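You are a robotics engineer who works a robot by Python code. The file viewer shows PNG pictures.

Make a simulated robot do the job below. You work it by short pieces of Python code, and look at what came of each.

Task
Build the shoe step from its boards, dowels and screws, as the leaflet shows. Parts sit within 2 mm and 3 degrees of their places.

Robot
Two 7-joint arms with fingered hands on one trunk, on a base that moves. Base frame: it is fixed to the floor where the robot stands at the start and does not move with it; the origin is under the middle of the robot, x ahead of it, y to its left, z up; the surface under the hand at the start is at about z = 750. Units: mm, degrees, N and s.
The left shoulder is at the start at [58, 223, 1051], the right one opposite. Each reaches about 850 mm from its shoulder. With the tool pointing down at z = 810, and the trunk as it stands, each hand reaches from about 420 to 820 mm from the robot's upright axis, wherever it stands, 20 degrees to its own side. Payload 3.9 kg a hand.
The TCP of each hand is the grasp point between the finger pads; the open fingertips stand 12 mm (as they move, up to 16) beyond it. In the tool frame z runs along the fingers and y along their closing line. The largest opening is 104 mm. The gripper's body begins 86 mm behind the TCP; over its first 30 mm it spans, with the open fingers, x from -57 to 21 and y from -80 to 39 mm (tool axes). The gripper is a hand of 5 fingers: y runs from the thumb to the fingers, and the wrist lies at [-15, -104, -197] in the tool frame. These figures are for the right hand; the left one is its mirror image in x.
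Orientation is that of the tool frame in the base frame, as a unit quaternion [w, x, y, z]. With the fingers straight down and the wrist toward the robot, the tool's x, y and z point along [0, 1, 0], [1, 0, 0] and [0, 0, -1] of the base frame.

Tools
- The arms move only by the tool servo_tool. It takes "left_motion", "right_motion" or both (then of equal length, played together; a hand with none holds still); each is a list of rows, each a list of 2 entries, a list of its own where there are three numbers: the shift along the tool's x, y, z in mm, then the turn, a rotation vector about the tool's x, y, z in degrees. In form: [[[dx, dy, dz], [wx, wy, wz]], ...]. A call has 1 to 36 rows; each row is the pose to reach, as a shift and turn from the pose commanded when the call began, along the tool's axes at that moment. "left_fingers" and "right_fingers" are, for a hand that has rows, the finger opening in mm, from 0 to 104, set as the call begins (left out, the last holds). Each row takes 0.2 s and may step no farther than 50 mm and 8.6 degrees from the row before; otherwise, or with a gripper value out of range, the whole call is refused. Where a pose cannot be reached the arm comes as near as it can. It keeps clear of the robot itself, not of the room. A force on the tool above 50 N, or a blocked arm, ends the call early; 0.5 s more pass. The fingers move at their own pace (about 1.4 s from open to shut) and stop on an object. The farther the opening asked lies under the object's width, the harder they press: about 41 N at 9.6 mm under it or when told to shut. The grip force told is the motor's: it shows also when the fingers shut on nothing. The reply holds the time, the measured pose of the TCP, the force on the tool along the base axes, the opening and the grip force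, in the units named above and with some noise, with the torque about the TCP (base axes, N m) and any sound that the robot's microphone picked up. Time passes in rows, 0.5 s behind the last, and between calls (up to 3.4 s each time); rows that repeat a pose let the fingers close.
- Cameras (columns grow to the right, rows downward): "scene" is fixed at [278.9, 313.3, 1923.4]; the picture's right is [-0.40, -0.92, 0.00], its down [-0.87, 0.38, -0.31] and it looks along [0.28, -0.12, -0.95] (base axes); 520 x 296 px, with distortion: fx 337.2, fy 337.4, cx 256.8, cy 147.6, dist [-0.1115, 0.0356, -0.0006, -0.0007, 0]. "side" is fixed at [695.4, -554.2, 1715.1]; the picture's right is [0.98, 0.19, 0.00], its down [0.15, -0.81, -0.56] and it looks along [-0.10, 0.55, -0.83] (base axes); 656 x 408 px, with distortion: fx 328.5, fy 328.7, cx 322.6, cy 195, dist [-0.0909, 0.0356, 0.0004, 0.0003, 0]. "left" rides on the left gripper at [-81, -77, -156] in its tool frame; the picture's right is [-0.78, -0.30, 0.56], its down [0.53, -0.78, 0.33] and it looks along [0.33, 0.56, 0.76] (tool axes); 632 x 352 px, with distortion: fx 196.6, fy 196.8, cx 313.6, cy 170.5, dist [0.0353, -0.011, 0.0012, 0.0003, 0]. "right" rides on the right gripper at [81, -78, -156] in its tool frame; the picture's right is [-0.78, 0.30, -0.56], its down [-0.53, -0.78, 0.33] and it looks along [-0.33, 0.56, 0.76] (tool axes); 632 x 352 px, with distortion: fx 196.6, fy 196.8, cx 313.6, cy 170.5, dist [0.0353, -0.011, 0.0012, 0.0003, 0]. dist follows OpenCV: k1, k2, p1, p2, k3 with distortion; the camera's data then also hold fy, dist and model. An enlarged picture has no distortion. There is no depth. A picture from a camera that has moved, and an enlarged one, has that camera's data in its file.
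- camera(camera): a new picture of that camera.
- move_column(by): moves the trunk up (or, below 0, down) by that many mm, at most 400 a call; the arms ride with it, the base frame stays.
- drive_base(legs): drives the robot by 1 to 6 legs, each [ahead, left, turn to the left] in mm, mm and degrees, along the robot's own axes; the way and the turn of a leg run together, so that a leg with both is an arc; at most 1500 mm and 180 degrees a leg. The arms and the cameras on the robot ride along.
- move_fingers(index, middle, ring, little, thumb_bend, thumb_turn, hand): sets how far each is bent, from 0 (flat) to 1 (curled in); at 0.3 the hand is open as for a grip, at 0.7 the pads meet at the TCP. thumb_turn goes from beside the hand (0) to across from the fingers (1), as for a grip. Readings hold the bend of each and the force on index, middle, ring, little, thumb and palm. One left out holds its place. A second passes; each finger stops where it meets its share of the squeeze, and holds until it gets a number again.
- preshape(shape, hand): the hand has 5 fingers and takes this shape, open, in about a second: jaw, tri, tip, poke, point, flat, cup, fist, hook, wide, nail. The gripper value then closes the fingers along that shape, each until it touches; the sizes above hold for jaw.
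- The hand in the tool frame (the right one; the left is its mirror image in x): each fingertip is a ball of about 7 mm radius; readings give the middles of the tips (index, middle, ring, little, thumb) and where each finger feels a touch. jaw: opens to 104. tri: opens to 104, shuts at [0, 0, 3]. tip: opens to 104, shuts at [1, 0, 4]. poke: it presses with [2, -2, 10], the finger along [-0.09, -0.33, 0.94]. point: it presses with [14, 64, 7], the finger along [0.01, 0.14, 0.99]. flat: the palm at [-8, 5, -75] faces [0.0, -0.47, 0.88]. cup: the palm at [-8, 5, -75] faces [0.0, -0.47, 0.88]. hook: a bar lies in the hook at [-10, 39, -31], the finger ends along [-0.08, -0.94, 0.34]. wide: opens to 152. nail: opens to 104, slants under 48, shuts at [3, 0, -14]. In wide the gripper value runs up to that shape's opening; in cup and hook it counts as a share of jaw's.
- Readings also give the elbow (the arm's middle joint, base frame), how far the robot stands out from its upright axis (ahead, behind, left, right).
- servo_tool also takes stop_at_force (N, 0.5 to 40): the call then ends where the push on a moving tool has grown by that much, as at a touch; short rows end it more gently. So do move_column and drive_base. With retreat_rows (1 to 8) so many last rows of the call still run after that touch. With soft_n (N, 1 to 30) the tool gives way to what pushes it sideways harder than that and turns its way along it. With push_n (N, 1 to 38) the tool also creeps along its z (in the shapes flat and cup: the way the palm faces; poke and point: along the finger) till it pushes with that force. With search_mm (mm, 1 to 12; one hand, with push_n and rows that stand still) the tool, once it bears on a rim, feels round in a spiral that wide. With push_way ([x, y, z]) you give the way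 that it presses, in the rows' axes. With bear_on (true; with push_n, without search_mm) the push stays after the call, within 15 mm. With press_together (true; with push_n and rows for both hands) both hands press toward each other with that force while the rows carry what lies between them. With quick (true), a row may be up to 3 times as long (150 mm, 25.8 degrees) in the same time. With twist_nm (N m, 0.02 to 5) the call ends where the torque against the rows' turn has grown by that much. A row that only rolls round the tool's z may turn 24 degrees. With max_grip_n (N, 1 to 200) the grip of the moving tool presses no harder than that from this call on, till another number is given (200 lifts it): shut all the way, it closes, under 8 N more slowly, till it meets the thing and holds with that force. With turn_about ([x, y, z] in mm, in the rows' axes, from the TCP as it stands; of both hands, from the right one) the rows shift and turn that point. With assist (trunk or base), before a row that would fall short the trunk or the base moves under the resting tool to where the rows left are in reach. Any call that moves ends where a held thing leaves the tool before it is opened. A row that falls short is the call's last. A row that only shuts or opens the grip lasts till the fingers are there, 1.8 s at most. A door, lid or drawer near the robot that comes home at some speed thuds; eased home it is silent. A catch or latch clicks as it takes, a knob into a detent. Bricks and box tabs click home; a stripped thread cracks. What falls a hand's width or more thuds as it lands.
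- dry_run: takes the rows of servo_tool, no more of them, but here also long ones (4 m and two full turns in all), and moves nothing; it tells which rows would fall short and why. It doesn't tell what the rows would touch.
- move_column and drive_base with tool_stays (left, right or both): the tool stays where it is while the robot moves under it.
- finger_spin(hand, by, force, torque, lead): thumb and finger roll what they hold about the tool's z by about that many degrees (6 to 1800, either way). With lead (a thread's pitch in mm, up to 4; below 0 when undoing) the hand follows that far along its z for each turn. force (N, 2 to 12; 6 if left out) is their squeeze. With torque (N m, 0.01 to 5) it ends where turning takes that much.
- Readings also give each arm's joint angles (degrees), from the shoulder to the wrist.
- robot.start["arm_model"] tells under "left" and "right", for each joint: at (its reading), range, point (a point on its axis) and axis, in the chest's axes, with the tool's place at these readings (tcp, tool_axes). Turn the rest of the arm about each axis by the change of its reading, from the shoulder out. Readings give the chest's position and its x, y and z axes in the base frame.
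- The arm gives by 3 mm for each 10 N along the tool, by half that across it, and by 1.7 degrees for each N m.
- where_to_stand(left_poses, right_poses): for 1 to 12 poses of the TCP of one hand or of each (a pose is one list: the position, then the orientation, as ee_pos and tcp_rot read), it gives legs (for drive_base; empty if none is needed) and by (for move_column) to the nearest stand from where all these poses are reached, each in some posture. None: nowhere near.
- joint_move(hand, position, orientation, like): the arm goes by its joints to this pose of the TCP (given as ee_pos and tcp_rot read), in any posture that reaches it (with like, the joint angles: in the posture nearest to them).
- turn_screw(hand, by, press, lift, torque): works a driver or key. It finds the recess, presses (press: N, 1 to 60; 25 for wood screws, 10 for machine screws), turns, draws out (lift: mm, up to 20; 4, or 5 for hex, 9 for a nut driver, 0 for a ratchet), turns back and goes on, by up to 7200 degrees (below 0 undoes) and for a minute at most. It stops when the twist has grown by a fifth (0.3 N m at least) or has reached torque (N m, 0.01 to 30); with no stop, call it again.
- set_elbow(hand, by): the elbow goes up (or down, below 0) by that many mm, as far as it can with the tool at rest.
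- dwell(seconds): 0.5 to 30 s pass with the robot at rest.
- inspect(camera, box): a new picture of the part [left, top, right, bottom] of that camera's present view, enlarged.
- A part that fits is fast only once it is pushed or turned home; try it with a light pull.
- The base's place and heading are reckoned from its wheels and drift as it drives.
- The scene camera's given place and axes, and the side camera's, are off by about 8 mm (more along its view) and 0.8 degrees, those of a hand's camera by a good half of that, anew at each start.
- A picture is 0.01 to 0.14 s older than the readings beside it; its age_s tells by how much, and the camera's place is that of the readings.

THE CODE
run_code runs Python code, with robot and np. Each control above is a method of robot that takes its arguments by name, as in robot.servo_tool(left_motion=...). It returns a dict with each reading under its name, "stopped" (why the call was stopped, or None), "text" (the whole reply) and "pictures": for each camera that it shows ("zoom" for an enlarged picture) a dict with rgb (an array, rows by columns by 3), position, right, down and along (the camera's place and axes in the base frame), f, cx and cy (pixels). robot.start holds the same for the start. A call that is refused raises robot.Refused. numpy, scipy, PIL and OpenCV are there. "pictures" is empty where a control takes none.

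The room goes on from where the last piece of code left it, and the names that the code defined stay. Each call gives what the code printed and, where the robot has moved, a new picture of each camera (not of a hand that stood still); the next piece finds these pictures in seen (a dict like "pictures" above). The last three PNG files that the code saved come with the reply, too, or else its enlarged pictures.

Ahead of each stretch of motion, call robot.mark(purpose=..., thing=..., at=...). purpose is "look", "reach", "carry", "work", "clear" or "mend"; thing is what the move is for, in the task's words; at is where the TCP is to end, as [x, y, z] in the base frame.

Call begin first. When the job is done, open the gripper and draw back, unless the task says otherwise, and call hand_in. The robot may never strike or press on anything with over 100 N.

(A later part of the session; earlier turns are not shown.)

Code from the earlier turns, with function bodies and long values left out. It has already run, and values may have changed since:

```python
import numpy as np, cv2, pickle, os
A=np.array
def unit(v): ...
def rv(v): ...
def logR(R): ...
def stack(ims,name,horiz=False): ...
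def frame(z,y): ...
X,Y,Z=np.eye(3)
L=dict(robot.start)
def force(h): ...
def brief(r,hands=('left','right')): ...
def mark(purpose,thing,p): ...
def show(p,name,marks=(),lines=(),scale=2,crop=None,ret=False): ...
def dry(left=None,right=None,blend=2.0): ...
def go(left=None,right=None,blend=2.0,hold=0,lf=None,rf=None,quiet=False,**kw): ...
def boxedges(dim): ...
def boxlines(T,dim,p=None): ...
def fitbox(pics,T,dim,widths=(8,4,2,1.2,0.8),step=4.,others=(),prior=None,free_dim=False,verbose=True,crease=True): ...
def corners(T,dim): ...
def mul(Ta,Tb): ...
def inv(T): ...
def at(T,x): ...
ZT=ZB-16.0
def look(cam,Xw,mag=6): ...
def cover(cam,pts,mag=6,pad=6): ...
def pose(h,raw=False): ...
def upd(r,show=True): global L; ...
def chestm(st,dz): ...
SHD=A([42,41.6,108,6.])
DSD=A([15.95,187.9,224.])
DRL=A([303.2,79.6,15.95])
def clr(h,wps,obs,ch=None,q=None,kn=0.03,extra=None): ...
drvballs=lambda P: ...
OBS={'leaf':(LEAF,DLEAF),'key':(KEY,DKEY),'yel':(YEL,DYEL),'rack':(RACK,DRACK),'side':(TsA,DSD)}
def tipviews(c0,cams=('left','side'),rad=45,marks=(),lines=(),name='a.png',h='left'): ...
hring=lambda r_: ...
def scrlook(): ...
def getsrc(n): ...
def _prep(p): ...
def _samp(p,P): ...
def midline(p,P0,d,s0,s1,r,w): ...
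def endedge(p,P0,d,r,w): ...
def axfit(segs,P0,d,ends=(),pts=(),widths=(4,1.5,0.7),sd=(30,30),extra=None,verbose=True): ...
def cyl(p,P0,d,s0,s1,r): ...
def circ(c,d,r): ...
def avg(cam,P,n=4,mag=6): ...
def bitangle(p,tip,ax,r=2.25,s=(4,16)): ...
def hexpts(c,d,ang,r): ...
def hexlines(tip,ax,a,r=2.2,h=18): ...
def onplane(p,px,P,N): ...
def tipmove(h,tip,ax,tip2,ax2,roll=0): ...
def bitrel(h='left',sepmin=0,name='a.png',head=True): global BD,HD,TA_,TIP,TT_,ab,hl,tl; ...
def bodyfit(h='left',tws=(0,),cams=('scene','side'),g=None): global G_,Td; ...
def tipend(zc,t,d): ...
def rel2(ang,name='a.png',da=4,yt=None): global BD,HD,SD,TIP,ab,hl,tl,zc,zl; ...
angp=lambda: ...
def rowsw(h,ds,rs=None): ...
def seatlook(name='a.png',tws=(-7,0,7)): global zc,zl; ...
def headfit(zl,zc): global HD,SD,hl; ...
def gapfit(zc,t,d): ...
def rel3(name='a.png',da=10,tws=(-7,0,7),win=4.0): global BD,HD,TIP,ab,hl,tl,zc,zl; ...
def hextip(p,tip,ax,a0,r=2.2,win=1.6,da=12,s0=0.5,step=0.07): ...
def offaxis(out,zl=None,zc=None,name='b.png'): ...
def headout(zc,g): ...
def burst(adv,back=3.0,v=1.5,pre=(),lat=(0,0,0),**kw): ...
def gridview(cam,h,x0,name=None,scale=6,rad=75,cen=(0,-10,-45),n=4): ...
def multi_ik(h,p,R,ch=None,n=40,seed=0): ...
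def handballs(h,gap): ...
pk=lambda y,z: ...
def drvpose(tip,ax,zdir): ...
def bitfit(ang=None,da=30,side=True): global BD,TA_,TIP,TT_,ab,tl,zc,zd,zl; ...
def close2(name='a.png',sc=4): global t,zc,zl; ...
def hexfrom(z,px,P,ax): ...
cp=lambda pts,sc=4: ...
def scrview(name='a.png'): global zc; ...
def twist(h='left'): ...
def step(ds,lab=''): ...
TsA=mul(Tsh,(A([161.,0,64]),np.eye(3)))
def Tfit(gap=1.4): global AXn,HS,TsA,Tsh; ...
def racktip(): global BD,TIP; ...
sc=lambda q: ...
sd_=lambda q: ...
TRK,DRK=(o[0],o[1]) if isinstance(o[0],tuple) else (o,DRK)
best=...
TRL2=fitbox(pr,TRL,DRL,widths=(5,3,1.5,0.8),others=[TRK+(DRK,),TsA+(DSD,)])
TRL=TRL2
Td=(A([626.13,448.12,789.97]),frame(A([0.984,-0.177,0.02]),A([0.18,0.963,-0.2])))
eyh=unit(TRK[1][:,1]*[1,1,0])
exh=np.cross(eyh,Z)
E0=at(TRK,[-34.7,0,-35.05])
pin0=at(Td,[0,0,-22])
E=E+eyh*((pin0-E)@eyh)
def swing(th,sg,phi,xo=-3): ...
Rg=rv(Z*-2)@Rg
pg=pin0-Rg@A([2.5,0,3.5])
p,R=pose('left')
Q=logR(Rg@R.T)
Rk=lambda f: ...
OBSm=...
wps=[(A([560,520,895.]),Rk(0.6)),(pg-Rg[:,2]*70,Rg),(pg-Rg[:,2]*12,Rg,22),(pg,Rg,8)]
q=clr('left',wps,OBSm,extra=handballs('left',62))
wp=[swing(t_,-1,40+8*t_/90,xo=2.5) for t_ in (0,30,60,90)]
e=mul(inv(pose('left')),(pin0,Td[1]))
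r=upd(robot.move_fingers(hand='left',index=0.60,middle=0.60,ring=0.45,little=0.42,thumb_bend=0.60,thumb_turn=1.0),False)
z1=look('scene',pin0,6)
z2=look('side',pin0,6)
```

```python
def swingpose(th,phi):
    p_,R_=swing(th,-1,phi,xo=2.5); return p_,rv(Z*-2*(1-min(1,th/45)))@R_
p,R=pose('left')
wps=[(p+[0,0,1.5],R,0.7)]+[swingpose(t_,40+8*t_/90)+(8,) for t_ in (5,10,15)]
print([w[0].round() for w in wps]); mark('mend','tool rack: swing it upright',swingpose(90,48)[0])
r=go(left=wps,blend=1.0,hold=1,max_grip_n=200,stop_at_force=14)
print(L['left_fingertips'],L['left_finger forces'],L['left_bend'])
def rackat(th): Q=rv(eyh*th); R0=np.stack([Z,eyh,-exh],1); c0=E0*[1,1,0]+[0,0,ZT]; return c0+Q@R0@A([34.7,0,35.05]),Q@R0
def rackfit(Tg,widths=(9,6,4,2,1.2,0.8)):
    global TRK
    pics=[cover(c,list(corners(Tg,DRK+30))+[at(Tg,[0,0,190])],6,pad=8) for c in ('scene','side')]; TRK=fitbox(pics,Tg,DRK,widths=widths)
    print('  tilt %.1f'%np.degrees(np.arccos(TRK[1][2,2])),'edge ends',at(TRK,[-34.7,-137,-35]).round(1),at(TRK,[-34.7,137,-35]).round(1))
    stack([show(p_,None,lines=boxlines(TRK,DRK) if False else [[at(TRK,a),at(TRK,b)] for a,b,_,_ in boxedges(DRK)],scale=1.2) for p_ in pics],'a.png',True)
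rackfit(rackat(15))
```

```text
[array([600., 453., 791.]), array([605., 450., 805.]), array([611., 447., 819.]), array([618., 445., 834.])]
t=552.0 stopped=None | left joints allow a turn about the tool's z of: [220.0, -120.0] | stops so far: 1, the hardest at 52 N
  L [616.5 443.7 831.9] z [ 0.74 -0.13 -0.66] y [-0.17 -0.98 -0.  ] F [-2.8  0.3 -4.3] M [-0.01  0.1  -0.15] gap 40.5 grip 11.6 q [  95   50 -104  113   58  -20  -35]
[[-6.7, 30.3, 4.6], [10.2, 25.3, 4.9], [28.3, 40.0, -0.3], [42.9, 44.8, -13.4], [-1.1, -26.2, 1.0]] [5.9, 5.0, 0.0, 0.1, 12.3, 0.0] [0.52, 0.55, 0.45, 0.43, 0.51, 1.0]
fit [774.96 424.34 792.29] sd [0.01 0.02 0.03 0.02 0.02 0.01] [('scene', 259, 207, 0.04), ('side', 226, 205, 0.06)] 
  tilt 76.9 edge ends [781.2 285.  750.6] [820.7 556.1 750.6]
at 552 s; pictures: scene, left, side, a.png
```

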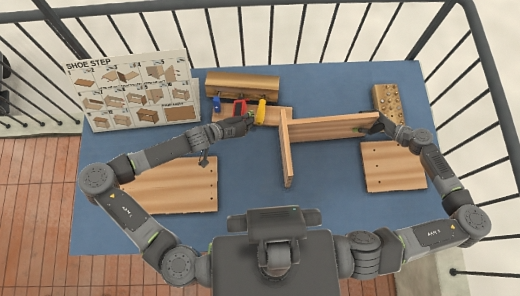

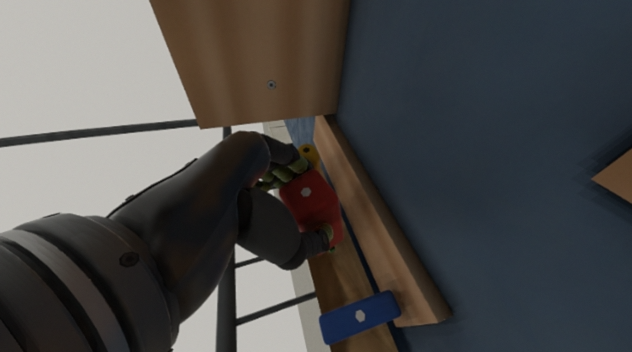

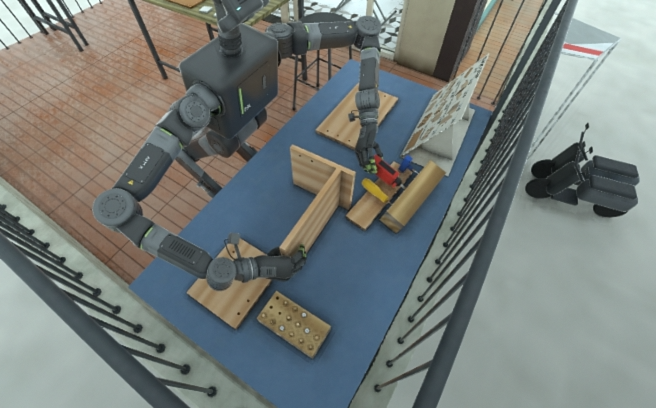

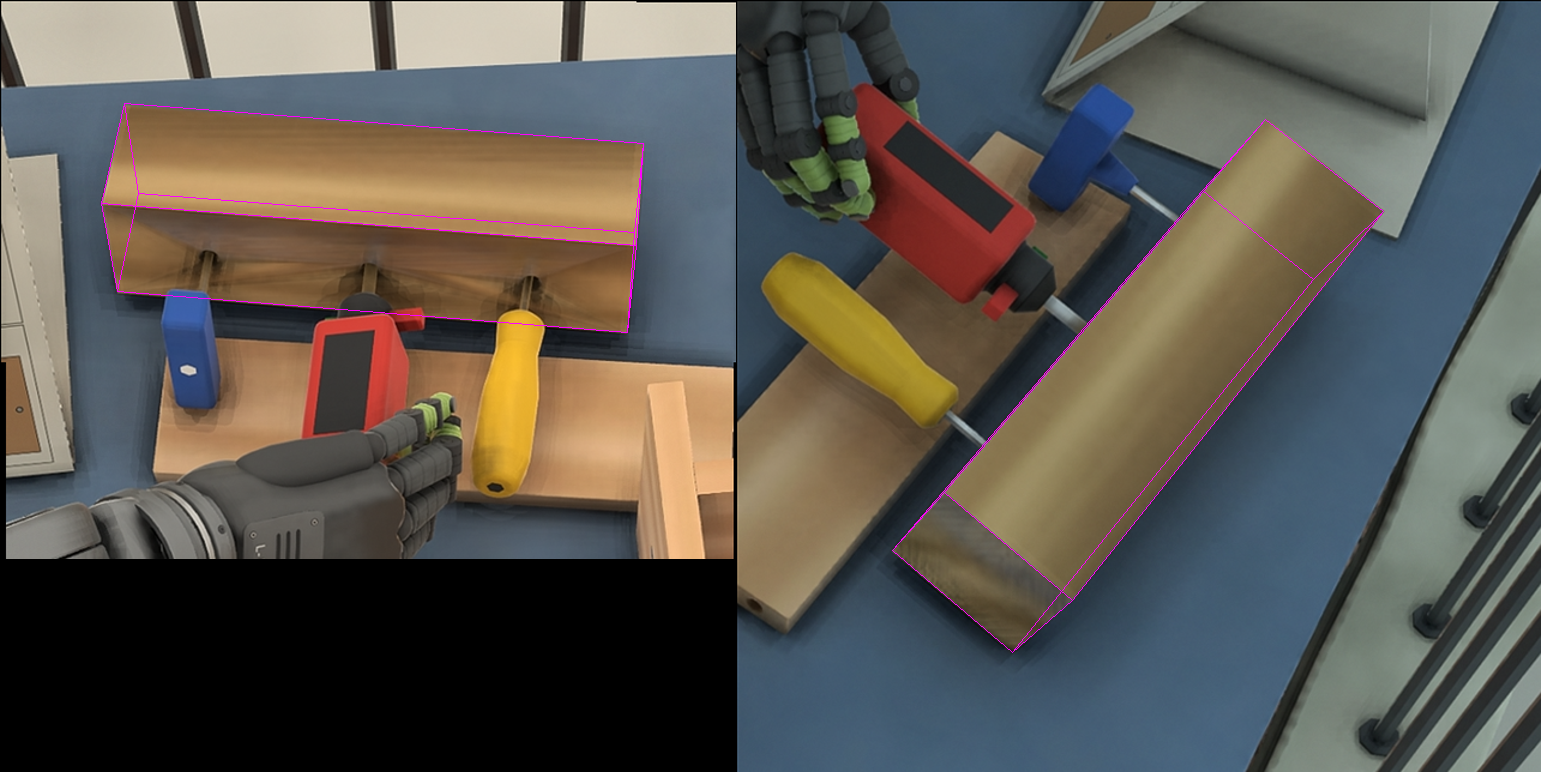

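```python
for n in ['go','swingpose','rackat','rackfit','brief','mark','upd']:
    try:
        print(getsrc(n))
    except Exception as e:
        print(n,'ERR',e)
print(pose('left'),pose('right'))
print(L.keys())
```

```text
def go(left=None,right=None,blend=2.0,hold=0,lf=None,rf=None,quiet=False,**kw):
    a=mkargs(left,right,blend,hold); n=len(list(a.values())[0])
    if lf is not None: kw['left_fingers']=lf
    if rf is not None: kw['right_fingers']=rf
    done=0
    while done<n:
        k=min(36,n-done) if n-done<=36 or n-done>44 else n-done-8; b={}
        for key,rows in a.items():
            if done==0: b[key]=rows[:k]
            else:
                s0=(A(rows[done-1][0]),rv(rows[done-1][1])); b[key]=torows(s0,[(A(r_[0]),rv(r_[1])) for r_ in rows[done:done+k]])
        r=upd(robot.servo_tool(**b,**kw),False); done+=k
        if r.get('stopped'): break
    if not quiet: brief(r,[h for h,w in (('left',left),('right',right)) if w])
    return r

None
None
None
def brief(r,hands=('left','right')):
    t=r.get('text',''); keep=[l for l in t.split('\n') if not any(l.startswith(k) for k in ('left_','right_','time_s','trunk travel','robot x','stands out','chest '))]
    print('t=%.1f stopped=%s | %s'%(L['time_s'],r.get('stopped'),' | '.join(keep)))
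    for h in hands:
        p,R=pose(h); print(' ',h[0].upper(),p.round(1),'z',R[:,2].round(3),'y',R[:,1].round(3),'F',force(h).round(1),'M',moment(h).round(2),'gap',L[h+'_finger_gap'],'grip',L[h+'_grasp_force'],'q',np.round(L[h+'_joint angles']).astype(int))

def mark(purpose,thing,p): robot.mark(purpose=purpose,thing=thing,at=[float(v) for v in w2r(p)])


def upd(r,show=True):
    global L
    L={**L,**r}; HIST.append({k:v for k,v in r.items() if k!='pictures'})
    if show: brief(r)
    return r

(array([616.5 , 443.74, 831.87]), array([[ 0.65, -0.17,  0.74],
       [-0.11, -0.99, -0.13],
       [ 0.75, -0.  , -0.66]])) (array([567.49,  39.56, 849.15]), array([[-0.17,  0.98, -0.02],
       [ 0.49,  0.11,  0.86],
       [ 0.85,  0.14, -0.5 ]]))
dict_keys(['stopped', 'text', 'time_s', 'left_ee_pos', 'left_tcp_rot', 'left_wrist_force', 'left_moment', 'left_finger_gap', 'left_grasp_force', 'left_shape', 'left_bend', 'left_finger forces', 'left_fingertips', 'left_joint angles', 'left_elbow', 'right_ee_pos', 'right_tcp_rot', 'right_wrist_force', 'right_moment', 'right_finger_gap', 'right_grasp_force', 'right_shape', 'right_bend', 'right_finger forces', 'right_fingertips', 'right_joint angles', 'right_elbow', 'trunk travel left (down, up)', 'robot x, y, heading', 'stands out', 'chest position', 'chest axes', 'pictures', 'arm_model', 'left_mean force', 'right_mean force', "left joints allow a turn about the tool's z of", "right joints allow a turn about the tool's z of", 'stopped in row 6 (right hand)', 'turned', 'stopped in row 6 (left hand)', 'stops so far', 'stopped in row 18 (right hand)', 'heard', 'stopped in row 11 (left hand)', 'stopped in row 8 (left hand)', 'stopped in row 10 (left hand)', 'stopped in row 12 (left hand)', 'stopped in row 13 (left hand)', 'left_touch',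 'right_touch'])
at 552 s; pictures: none, as the robot has not moved
```

```python
import inspect as _insp
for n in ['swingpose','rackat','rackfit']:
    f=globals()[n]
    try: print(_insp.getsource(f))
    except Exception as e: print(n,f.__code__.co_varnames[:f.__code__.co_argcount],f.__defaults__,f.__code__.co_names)
for t in [13,20,30,40,50,60,70,80,90]:
    p,R=swingpose(t,40+8*t/90)[:2]
    print(t,p.round(1),R[:,2].round(2),R[:,1].round(2))
print(L['left_finger forces'],L['left_bend'],force('left'))
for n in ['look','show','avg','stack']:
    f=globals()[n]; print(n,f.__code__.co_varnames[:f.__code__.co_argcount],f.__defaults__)
```

```text
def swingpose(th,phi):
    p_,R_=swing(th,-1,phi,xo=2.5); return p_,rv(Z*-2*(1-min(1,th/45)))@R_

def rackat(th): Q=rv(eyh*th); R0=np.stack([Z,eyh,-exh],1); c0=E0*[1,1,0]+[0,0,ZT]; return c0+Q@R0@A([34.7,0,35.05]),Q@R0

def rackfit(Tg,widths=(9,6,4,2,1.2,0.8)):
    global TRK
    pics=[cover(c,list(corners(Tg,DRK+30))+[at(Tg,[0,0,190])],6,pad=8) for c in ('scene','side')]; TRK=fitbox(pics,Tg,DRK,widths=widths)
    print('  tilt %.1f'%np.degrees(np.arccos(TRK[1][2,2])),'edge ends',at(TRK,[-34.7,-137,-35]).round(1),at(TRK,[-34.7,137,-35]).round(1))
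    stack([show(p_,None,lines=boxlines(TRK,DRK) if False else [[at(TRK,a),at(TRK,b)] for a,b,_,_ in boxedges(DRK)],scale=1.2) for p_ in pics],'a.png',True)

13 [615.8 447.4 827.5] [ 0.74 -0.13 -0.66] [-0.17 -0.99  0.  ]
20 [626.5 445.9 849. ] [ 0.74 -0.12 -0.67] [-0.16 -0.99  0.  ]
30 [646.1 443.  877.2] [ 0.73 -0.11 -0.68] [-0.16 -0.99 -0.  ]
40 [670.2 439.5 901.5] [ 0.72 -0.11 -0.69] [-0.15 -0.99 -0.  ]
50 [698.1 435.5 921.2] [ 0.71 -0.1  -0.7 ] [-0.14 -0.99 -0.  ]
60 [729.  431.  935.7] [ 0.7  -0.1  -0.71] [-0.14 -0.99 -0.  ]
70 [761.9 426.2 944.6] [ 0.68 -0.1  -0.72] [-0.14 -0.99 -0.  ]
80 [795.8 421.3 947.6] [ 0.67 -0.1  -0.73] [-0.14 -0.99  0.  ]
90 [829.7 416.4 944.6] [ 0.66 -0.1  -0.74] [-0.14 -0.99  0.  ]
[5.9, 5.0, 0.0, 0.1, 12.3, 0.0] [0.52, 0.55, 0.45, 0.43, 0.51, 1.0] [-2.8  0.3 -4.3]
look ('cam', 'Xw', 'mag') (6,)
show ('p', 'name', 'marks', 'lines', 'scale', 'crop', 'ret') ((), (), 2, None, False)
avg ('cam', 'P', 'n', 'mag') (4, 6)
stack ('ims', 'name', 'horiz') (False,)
at 552 s; pictures: none, as the robot has not moved
```

```python
wps=[swingpose(t,40+8*t/90)+(v,) for t,v in [(20,8),(30,12),(40,14),(50,14),(60,12)]]
mark('mend','tool rack',wps[-1][0])
r=go(left=wps,hold=2)
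print(L['left_finger forces'],L['left_bend'])
rackfit(rackat(60))
```

```text
t=556.4 stopped=None | left joints allow a turn about the tool's z of: [150.0, -10.0] | stops so far: 1, the hardest at 52 N
  L [730.8 430.7 936.8] z [ 0.69 -0.1  -0.71] y [-0.14 -0.99  0.01] F [ 0.1 -0.2 -3.5] M [-0.06  0.2  -0.06] gap 39.6 grip 13.1 q [105  37 -97  86 106 -32 -72]
[6.2, 7.0, 0.1, 0.0, 12.6, 0.0] [0.52, 0.54, 0.45, 0.43, 0.5, 1.0]
fit [815.63 418.31 797.52] sd [0.01 0.03 0.04 0.02 0.02 0.01] [('scene', 120, 110, 0.08), ('side', 282, 218, 0.05)] 
  tilt 27.8 edge ends [781.6 284.8 750.3] [821.1 556.  750.5]
at 556 s; pictures: scene, left, side, a.png
```

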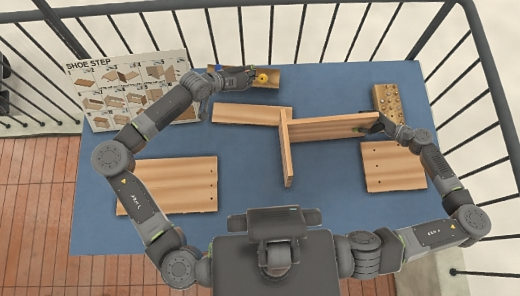

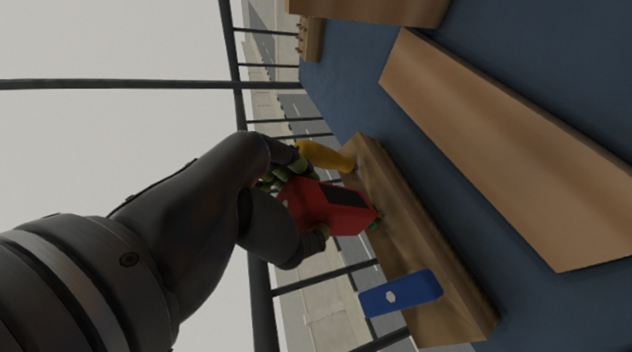

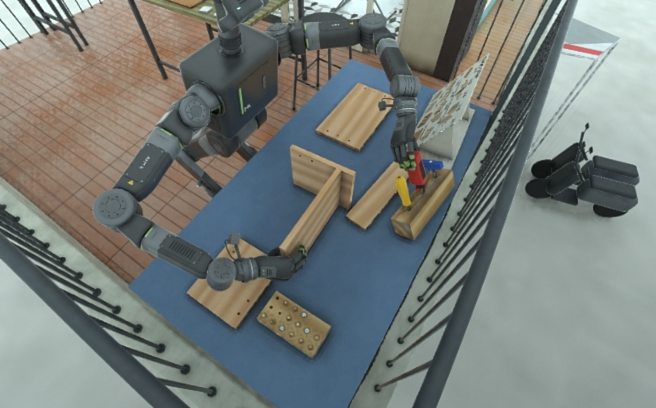

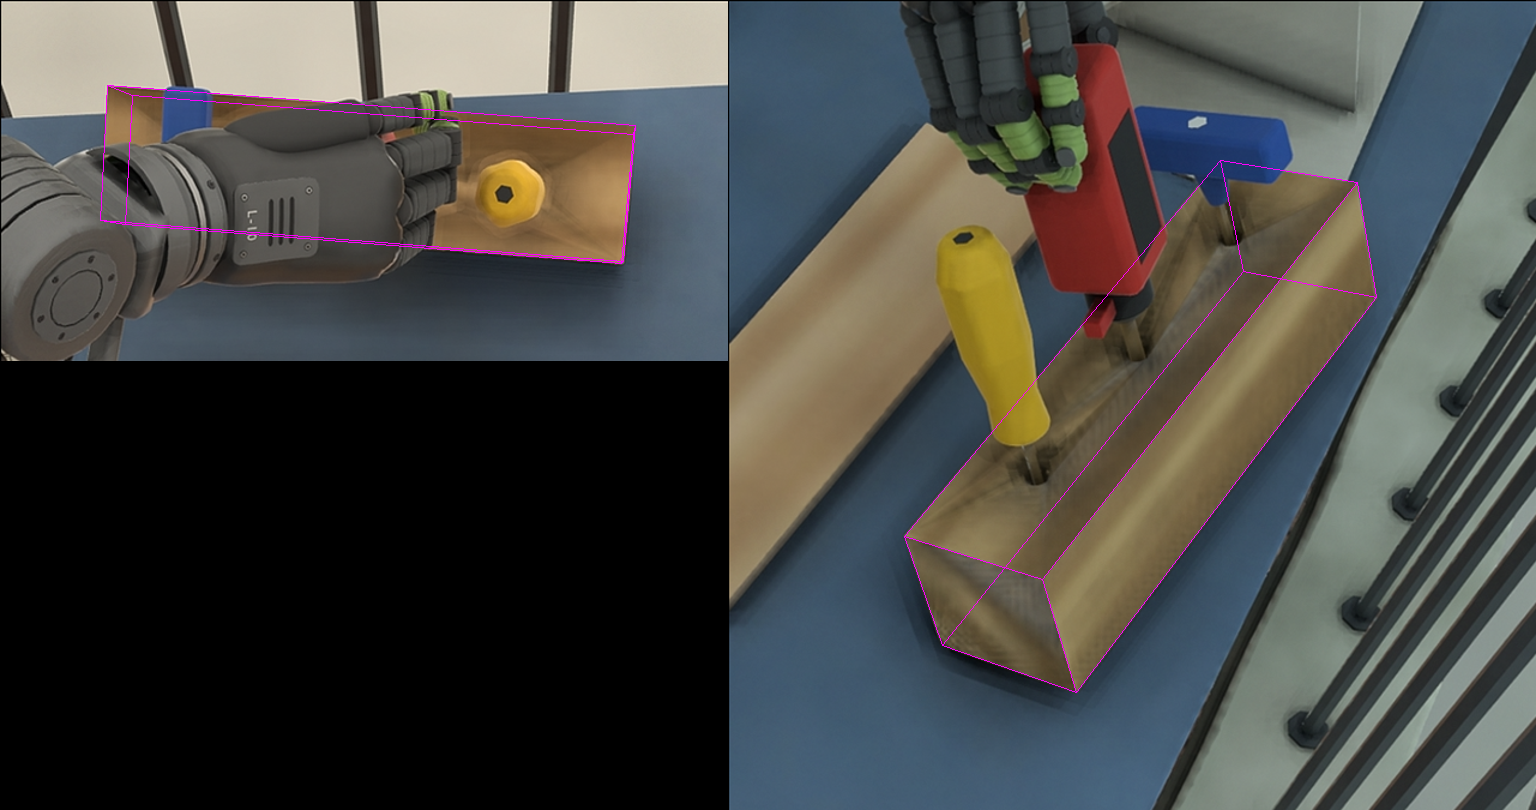

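```python
wps=[swingpose(t,40+8*t/90)+(v,) for t,v in [(70,12),(80,10),(86,5),(88,3)]]
mark('mend','tool rack',wps[-1][0])
r=go(left=wps,hold=2)
print(L['left_finger forces'],L['left_bend'])
rackfit(rackat(89))
```

```text
t=559.8 stopped=None | left joints allow a turn about the tool's z of: [30.0, -30.0] | stops so far: 1, the hardest at 52 N
  L [824.3 417.8 946.6] z [ 0.67 -0.09 -0.74] y [-0.14 -0.99 -0.  ] F [ 1.5 -0.7 -3.4] M [-0.02  0.15 -0.01] gap 39.7 grip 12.5 q [100  19 -87  50 117 -47 -93]
[5.6, 7.5, 0.1, 0.0, 12.5, 0.1] [0.52, 0.54, 0.45, 0.43, 0.5, 1.0]
fit [835.43 415.43 785.68] sd [0.02 0.02 0.05 0.03 0.04 0.01] [('scene', 200, 137, 0.12), ('side', 288, 160, 0.24)] 
  tilt 0.5 edge ends [781.6 284.8 750.3] [821.2 556.  750.4]
at 560 s; pictures: scene, left, side, a.png
```

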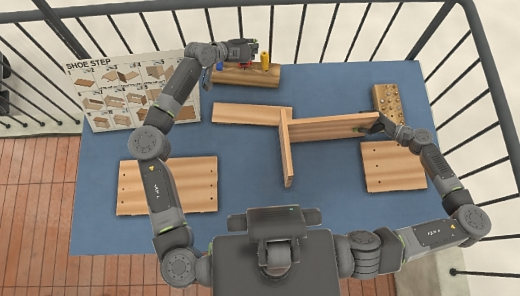

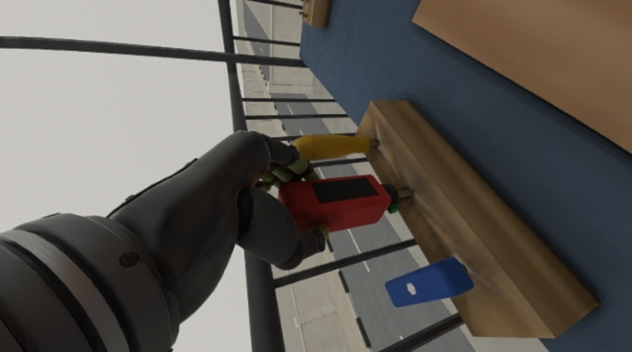

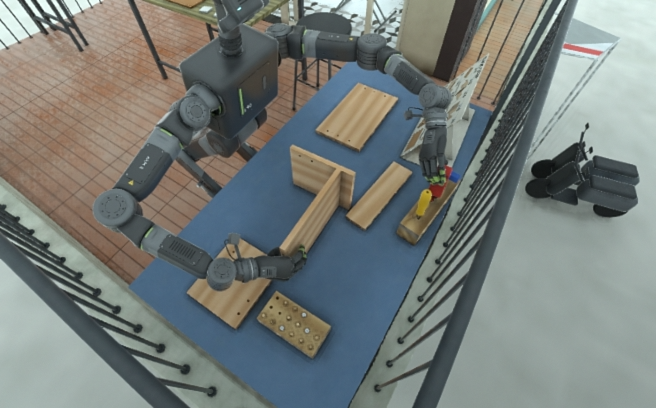

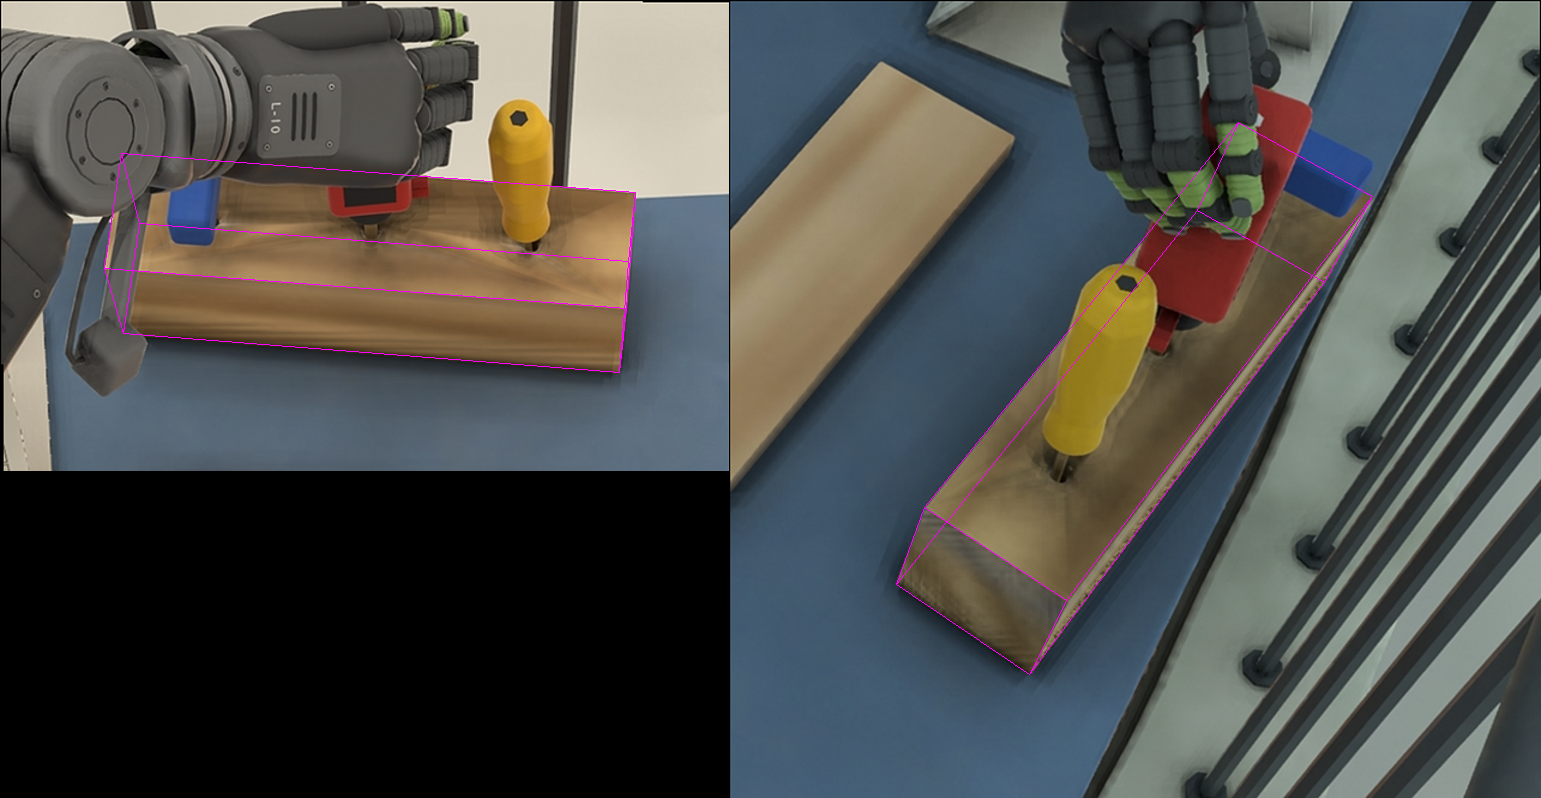

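```python
p,R=pose('left')
mark('clear','red driver',p)
r=upd(robot.move_fingers(index=.43,middle=.43,ring=.43,little=.43,thumb_bend=.42,hand='left'))
print(L['left_finger forces'],L['left_bend'],L['left_fingertips'],L.get('left_touch'))
rackfit(TRK)
pl=robot.camera(camera='left')['pictures']['left']
from PIL import Image
Image.fromarray(pl['rgb']).resize((1264,704)).save('b.png')
```

```text
t=560.9 stopped=None | stops so far: 1, the hardest at 52 N
  L [823.9 419.  946.5] z [ 0.67 -0.09 -0.74] y [-0.14 -0.99 -0.01] F [-0.5  0.4 -0.1] M [-0.01  0.04  0.  ] gap 71.7 grip 0.0 q [100  19 -87  50 118 -47 -93]
  R [566.8  40.  849.6] z [-0.03  0.86 -0.5 ] y [0.98 0.11 0.14] F [-0.1 -1.2 -4.8] M [ 0.06 -0.1   0.03] gap 6.7 grip 41.0 q [ 45  81 -56  92 165 -40 -33]
[0.1, 0.0, 0.1, 0.0, 0.1, 0.0] [0.43, 0.43, 0.43, 0.44, 0.43, 0.99] [[-6.1, 43.2, 4.4], [10.9, 42.7, 3.5], [27.9, 42.1, -0.3], [41.9, 43.9, -13.3], [-1.4, -43.8, 3.0]] None
fit [835.37 415.49 785.84] sd [0.01 0.02 0.05 0.03 0.03 0.01] [('scene', 200, 135, 0.08), ('side', 285, 157, 0.25)] 
  tilt 0.6 edge ends [781.7 284.9 750.3] [821.  556.  750.7]
at 561 s; pictures: scene, left, side, a.png, b.png
```

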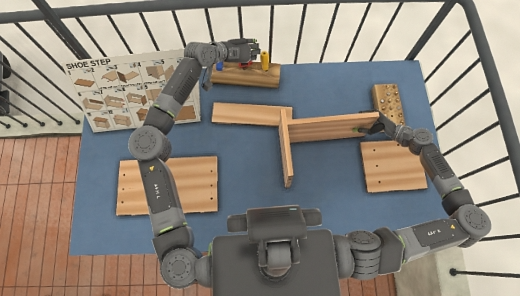

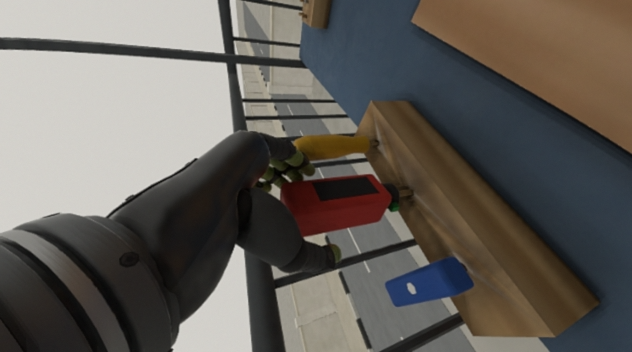

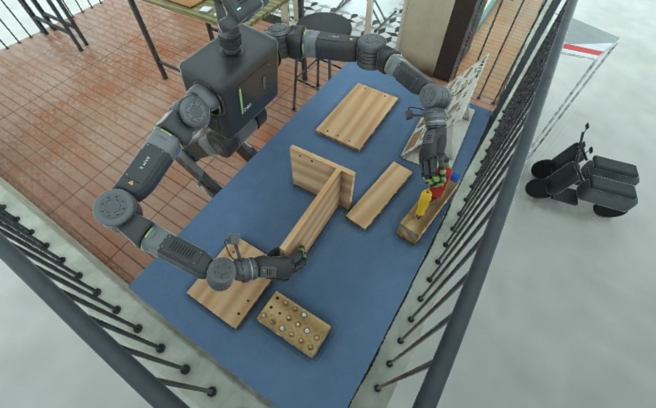

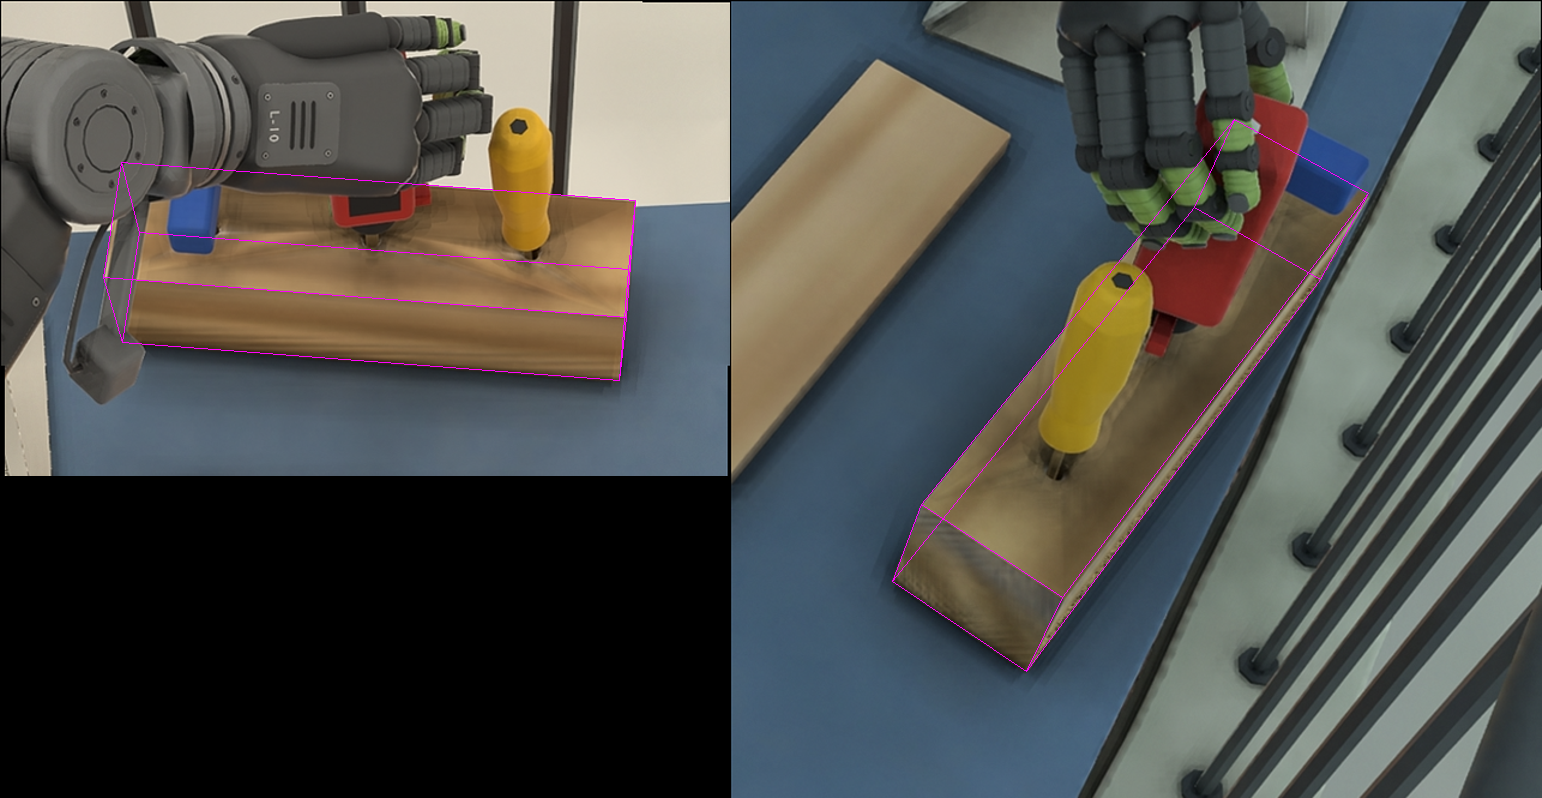

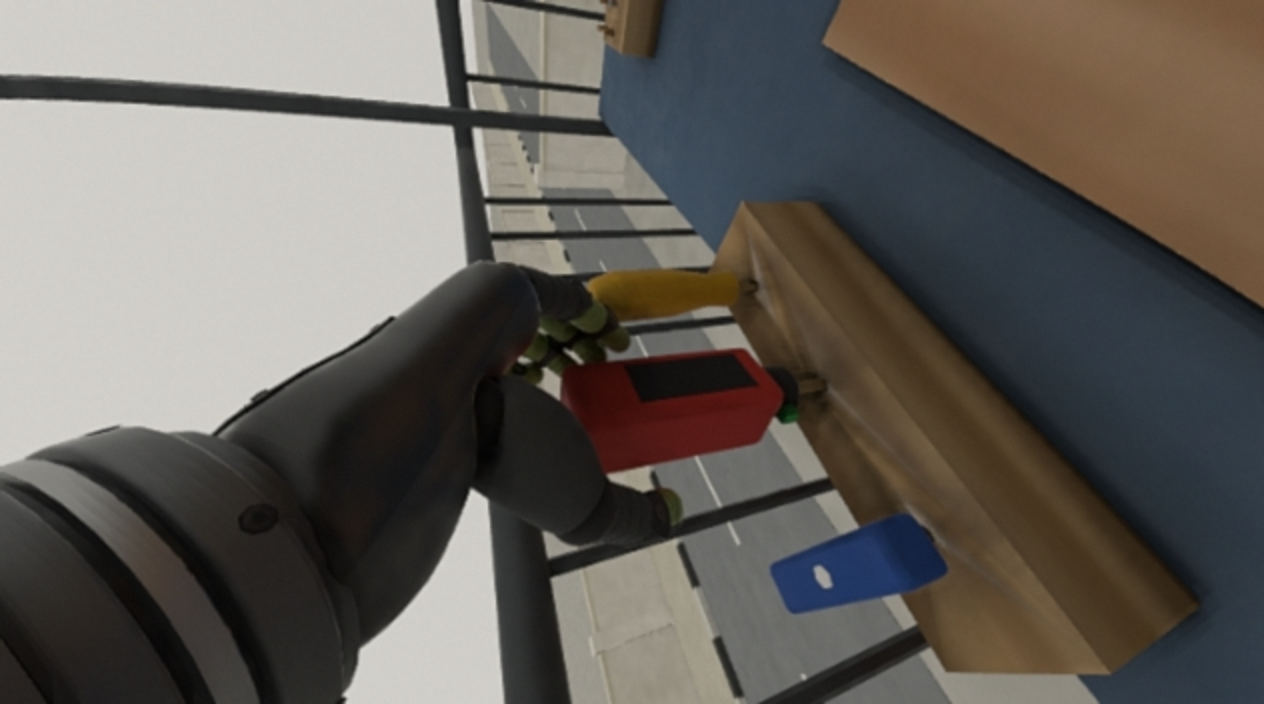

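```python
p,R=pose('left')
tg=p-R[:,2]*62+A([0,0,6])
print(tg.round(1))
mark('clear','red driver',tg)
r=go(left=[(tg,R,8)],stop_at_force=2.5)
print(L['left_finger forces'],L['left_bend'])
rackfit(TRK)
```

```text
[782.6 424.7 998.3]
t=564.8 stopped=None | left joints allow a turn about the tool's z of: [100.0, -20.0] | stops so far: 1, the hardest at 52 N
  L [782.3 424.5 997.7] z [ 0.67 -0.09 -0.74] y [-0.14 -0.99 -0.  ] F [-0.   0.3 -0.5] M [-0.02  0.01  0.01] gap 71.6 grip 0.1 q [107  27 -90  66 115 -46 -81]
[0.1, 0.0, 0.1, 0.1, 0.0, 0.1] [0.43, 0.43, 0.43, 0.44, 0.43, 0.99]
fit [835.38 415.52 785.9 ] sd [0.02 0.02 0.05 0.03 0.03 0.01] [('scene', 203, 142, 0.09), ('side', 271, 153, 0.23)] 
  tilt 0.6 edge ends [781.7 284.9 750.4] [821.  556.1 750.8]
at 565 s; pictures: scene, left, side, a.png
```

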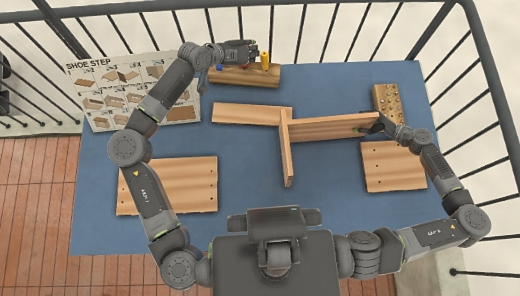

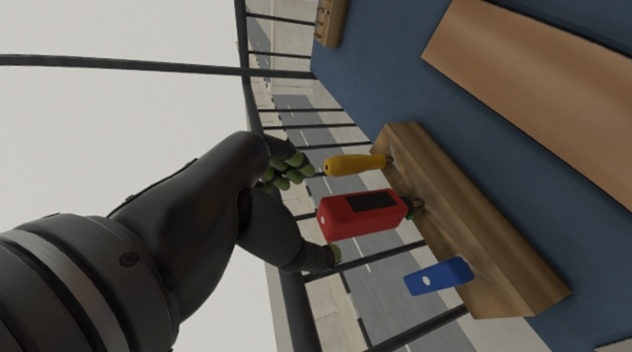

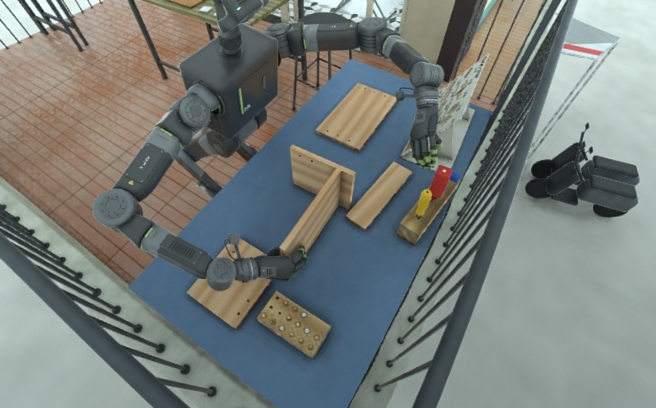

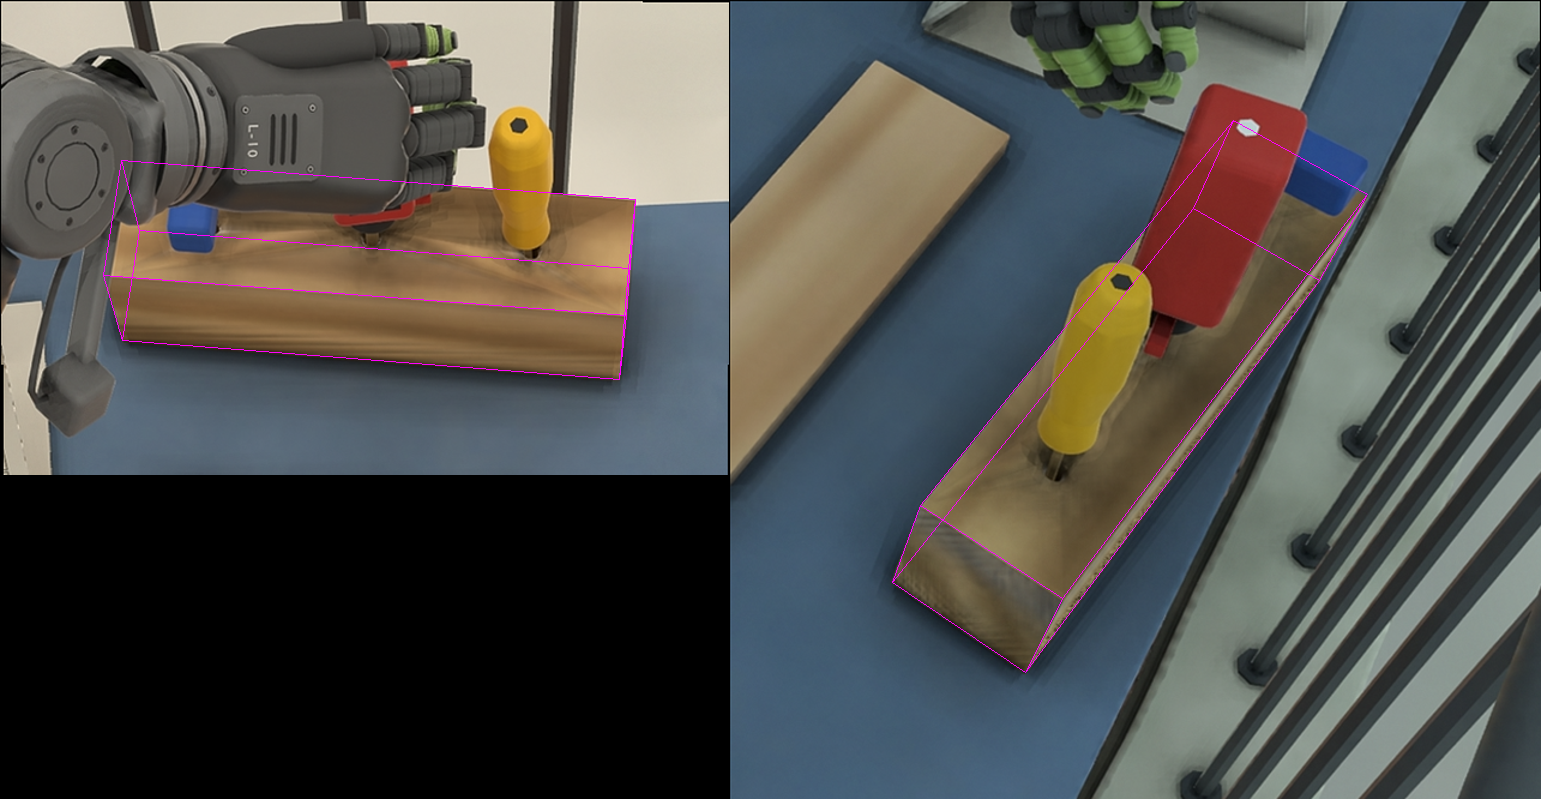

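```python
import types
fs=[k for k,v in globals().items() if isinstance(v,types.FunctionType) and not k.startswith('_')]
print(fs)
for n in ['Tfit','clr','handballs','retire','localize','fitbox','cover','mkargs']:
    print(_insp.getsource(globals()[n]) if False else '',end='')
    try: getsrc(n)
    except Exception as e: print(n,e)
```

```text
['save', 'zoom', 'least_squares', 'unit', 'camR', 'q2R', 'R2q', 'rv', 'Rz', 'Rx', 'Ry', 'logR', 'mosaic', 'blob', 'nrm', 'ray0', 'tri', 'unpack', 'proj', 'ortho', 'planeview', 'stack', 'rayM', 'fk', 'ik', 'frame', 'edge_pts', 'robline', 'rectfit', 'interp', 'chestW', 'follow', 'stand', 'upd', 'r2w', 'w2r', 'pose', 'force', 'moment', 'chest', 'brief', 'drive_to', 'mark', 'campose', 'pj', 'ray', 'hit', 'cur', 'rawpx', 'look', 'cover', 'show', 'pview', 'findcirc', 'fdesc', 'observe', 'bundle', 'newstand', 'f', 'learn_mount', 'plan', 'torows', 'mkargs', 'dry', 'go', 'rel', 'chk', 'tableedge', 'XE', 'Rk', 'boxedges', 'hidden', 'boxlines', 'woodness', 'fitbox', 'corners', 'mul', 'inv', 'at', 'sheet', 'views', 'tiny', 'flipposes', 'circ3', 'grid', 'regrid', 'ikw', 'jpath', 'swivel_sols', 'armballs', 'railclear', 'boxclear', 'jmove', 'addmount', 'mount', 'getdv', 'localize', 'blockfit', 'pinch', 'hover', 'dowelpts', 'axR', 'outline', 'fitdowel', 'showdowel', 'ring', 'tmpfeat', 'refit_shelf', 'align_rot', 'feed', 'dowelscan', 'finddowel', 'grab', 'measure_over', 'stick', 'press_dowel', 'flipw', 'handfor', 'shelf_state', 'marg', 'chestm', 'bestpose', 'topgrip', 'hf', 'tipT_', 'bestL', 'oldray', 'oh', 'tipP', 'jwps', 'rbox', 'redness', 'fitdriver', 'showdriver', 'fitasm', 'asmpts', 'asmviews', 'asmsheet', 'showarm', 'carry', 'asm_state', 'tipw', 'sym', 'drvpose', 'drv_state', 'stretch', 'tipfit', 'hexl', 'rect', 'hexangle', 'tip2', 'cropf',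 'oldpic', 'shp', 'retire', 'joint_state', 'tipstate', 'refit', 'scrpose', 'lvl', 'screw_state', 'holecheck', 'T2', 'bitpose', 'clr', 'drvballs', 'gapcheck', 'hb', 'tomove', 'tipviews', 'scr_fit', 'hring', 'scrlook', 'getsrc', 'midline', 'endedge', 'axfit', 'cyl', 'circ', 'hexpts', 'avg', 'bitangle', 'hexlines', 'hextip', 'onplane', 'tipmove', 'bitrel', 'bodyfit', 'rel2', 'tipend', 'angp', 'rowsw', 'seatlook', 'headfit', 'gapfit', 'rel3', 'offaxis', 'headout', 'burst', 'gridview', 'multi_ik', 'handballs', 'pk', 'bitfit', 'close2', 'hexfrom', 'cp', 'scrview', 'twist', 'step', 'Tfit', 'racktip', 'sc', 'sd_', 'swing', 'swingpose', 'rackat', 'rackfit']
at 565 s; pictures: none, as the robot has not moved
```

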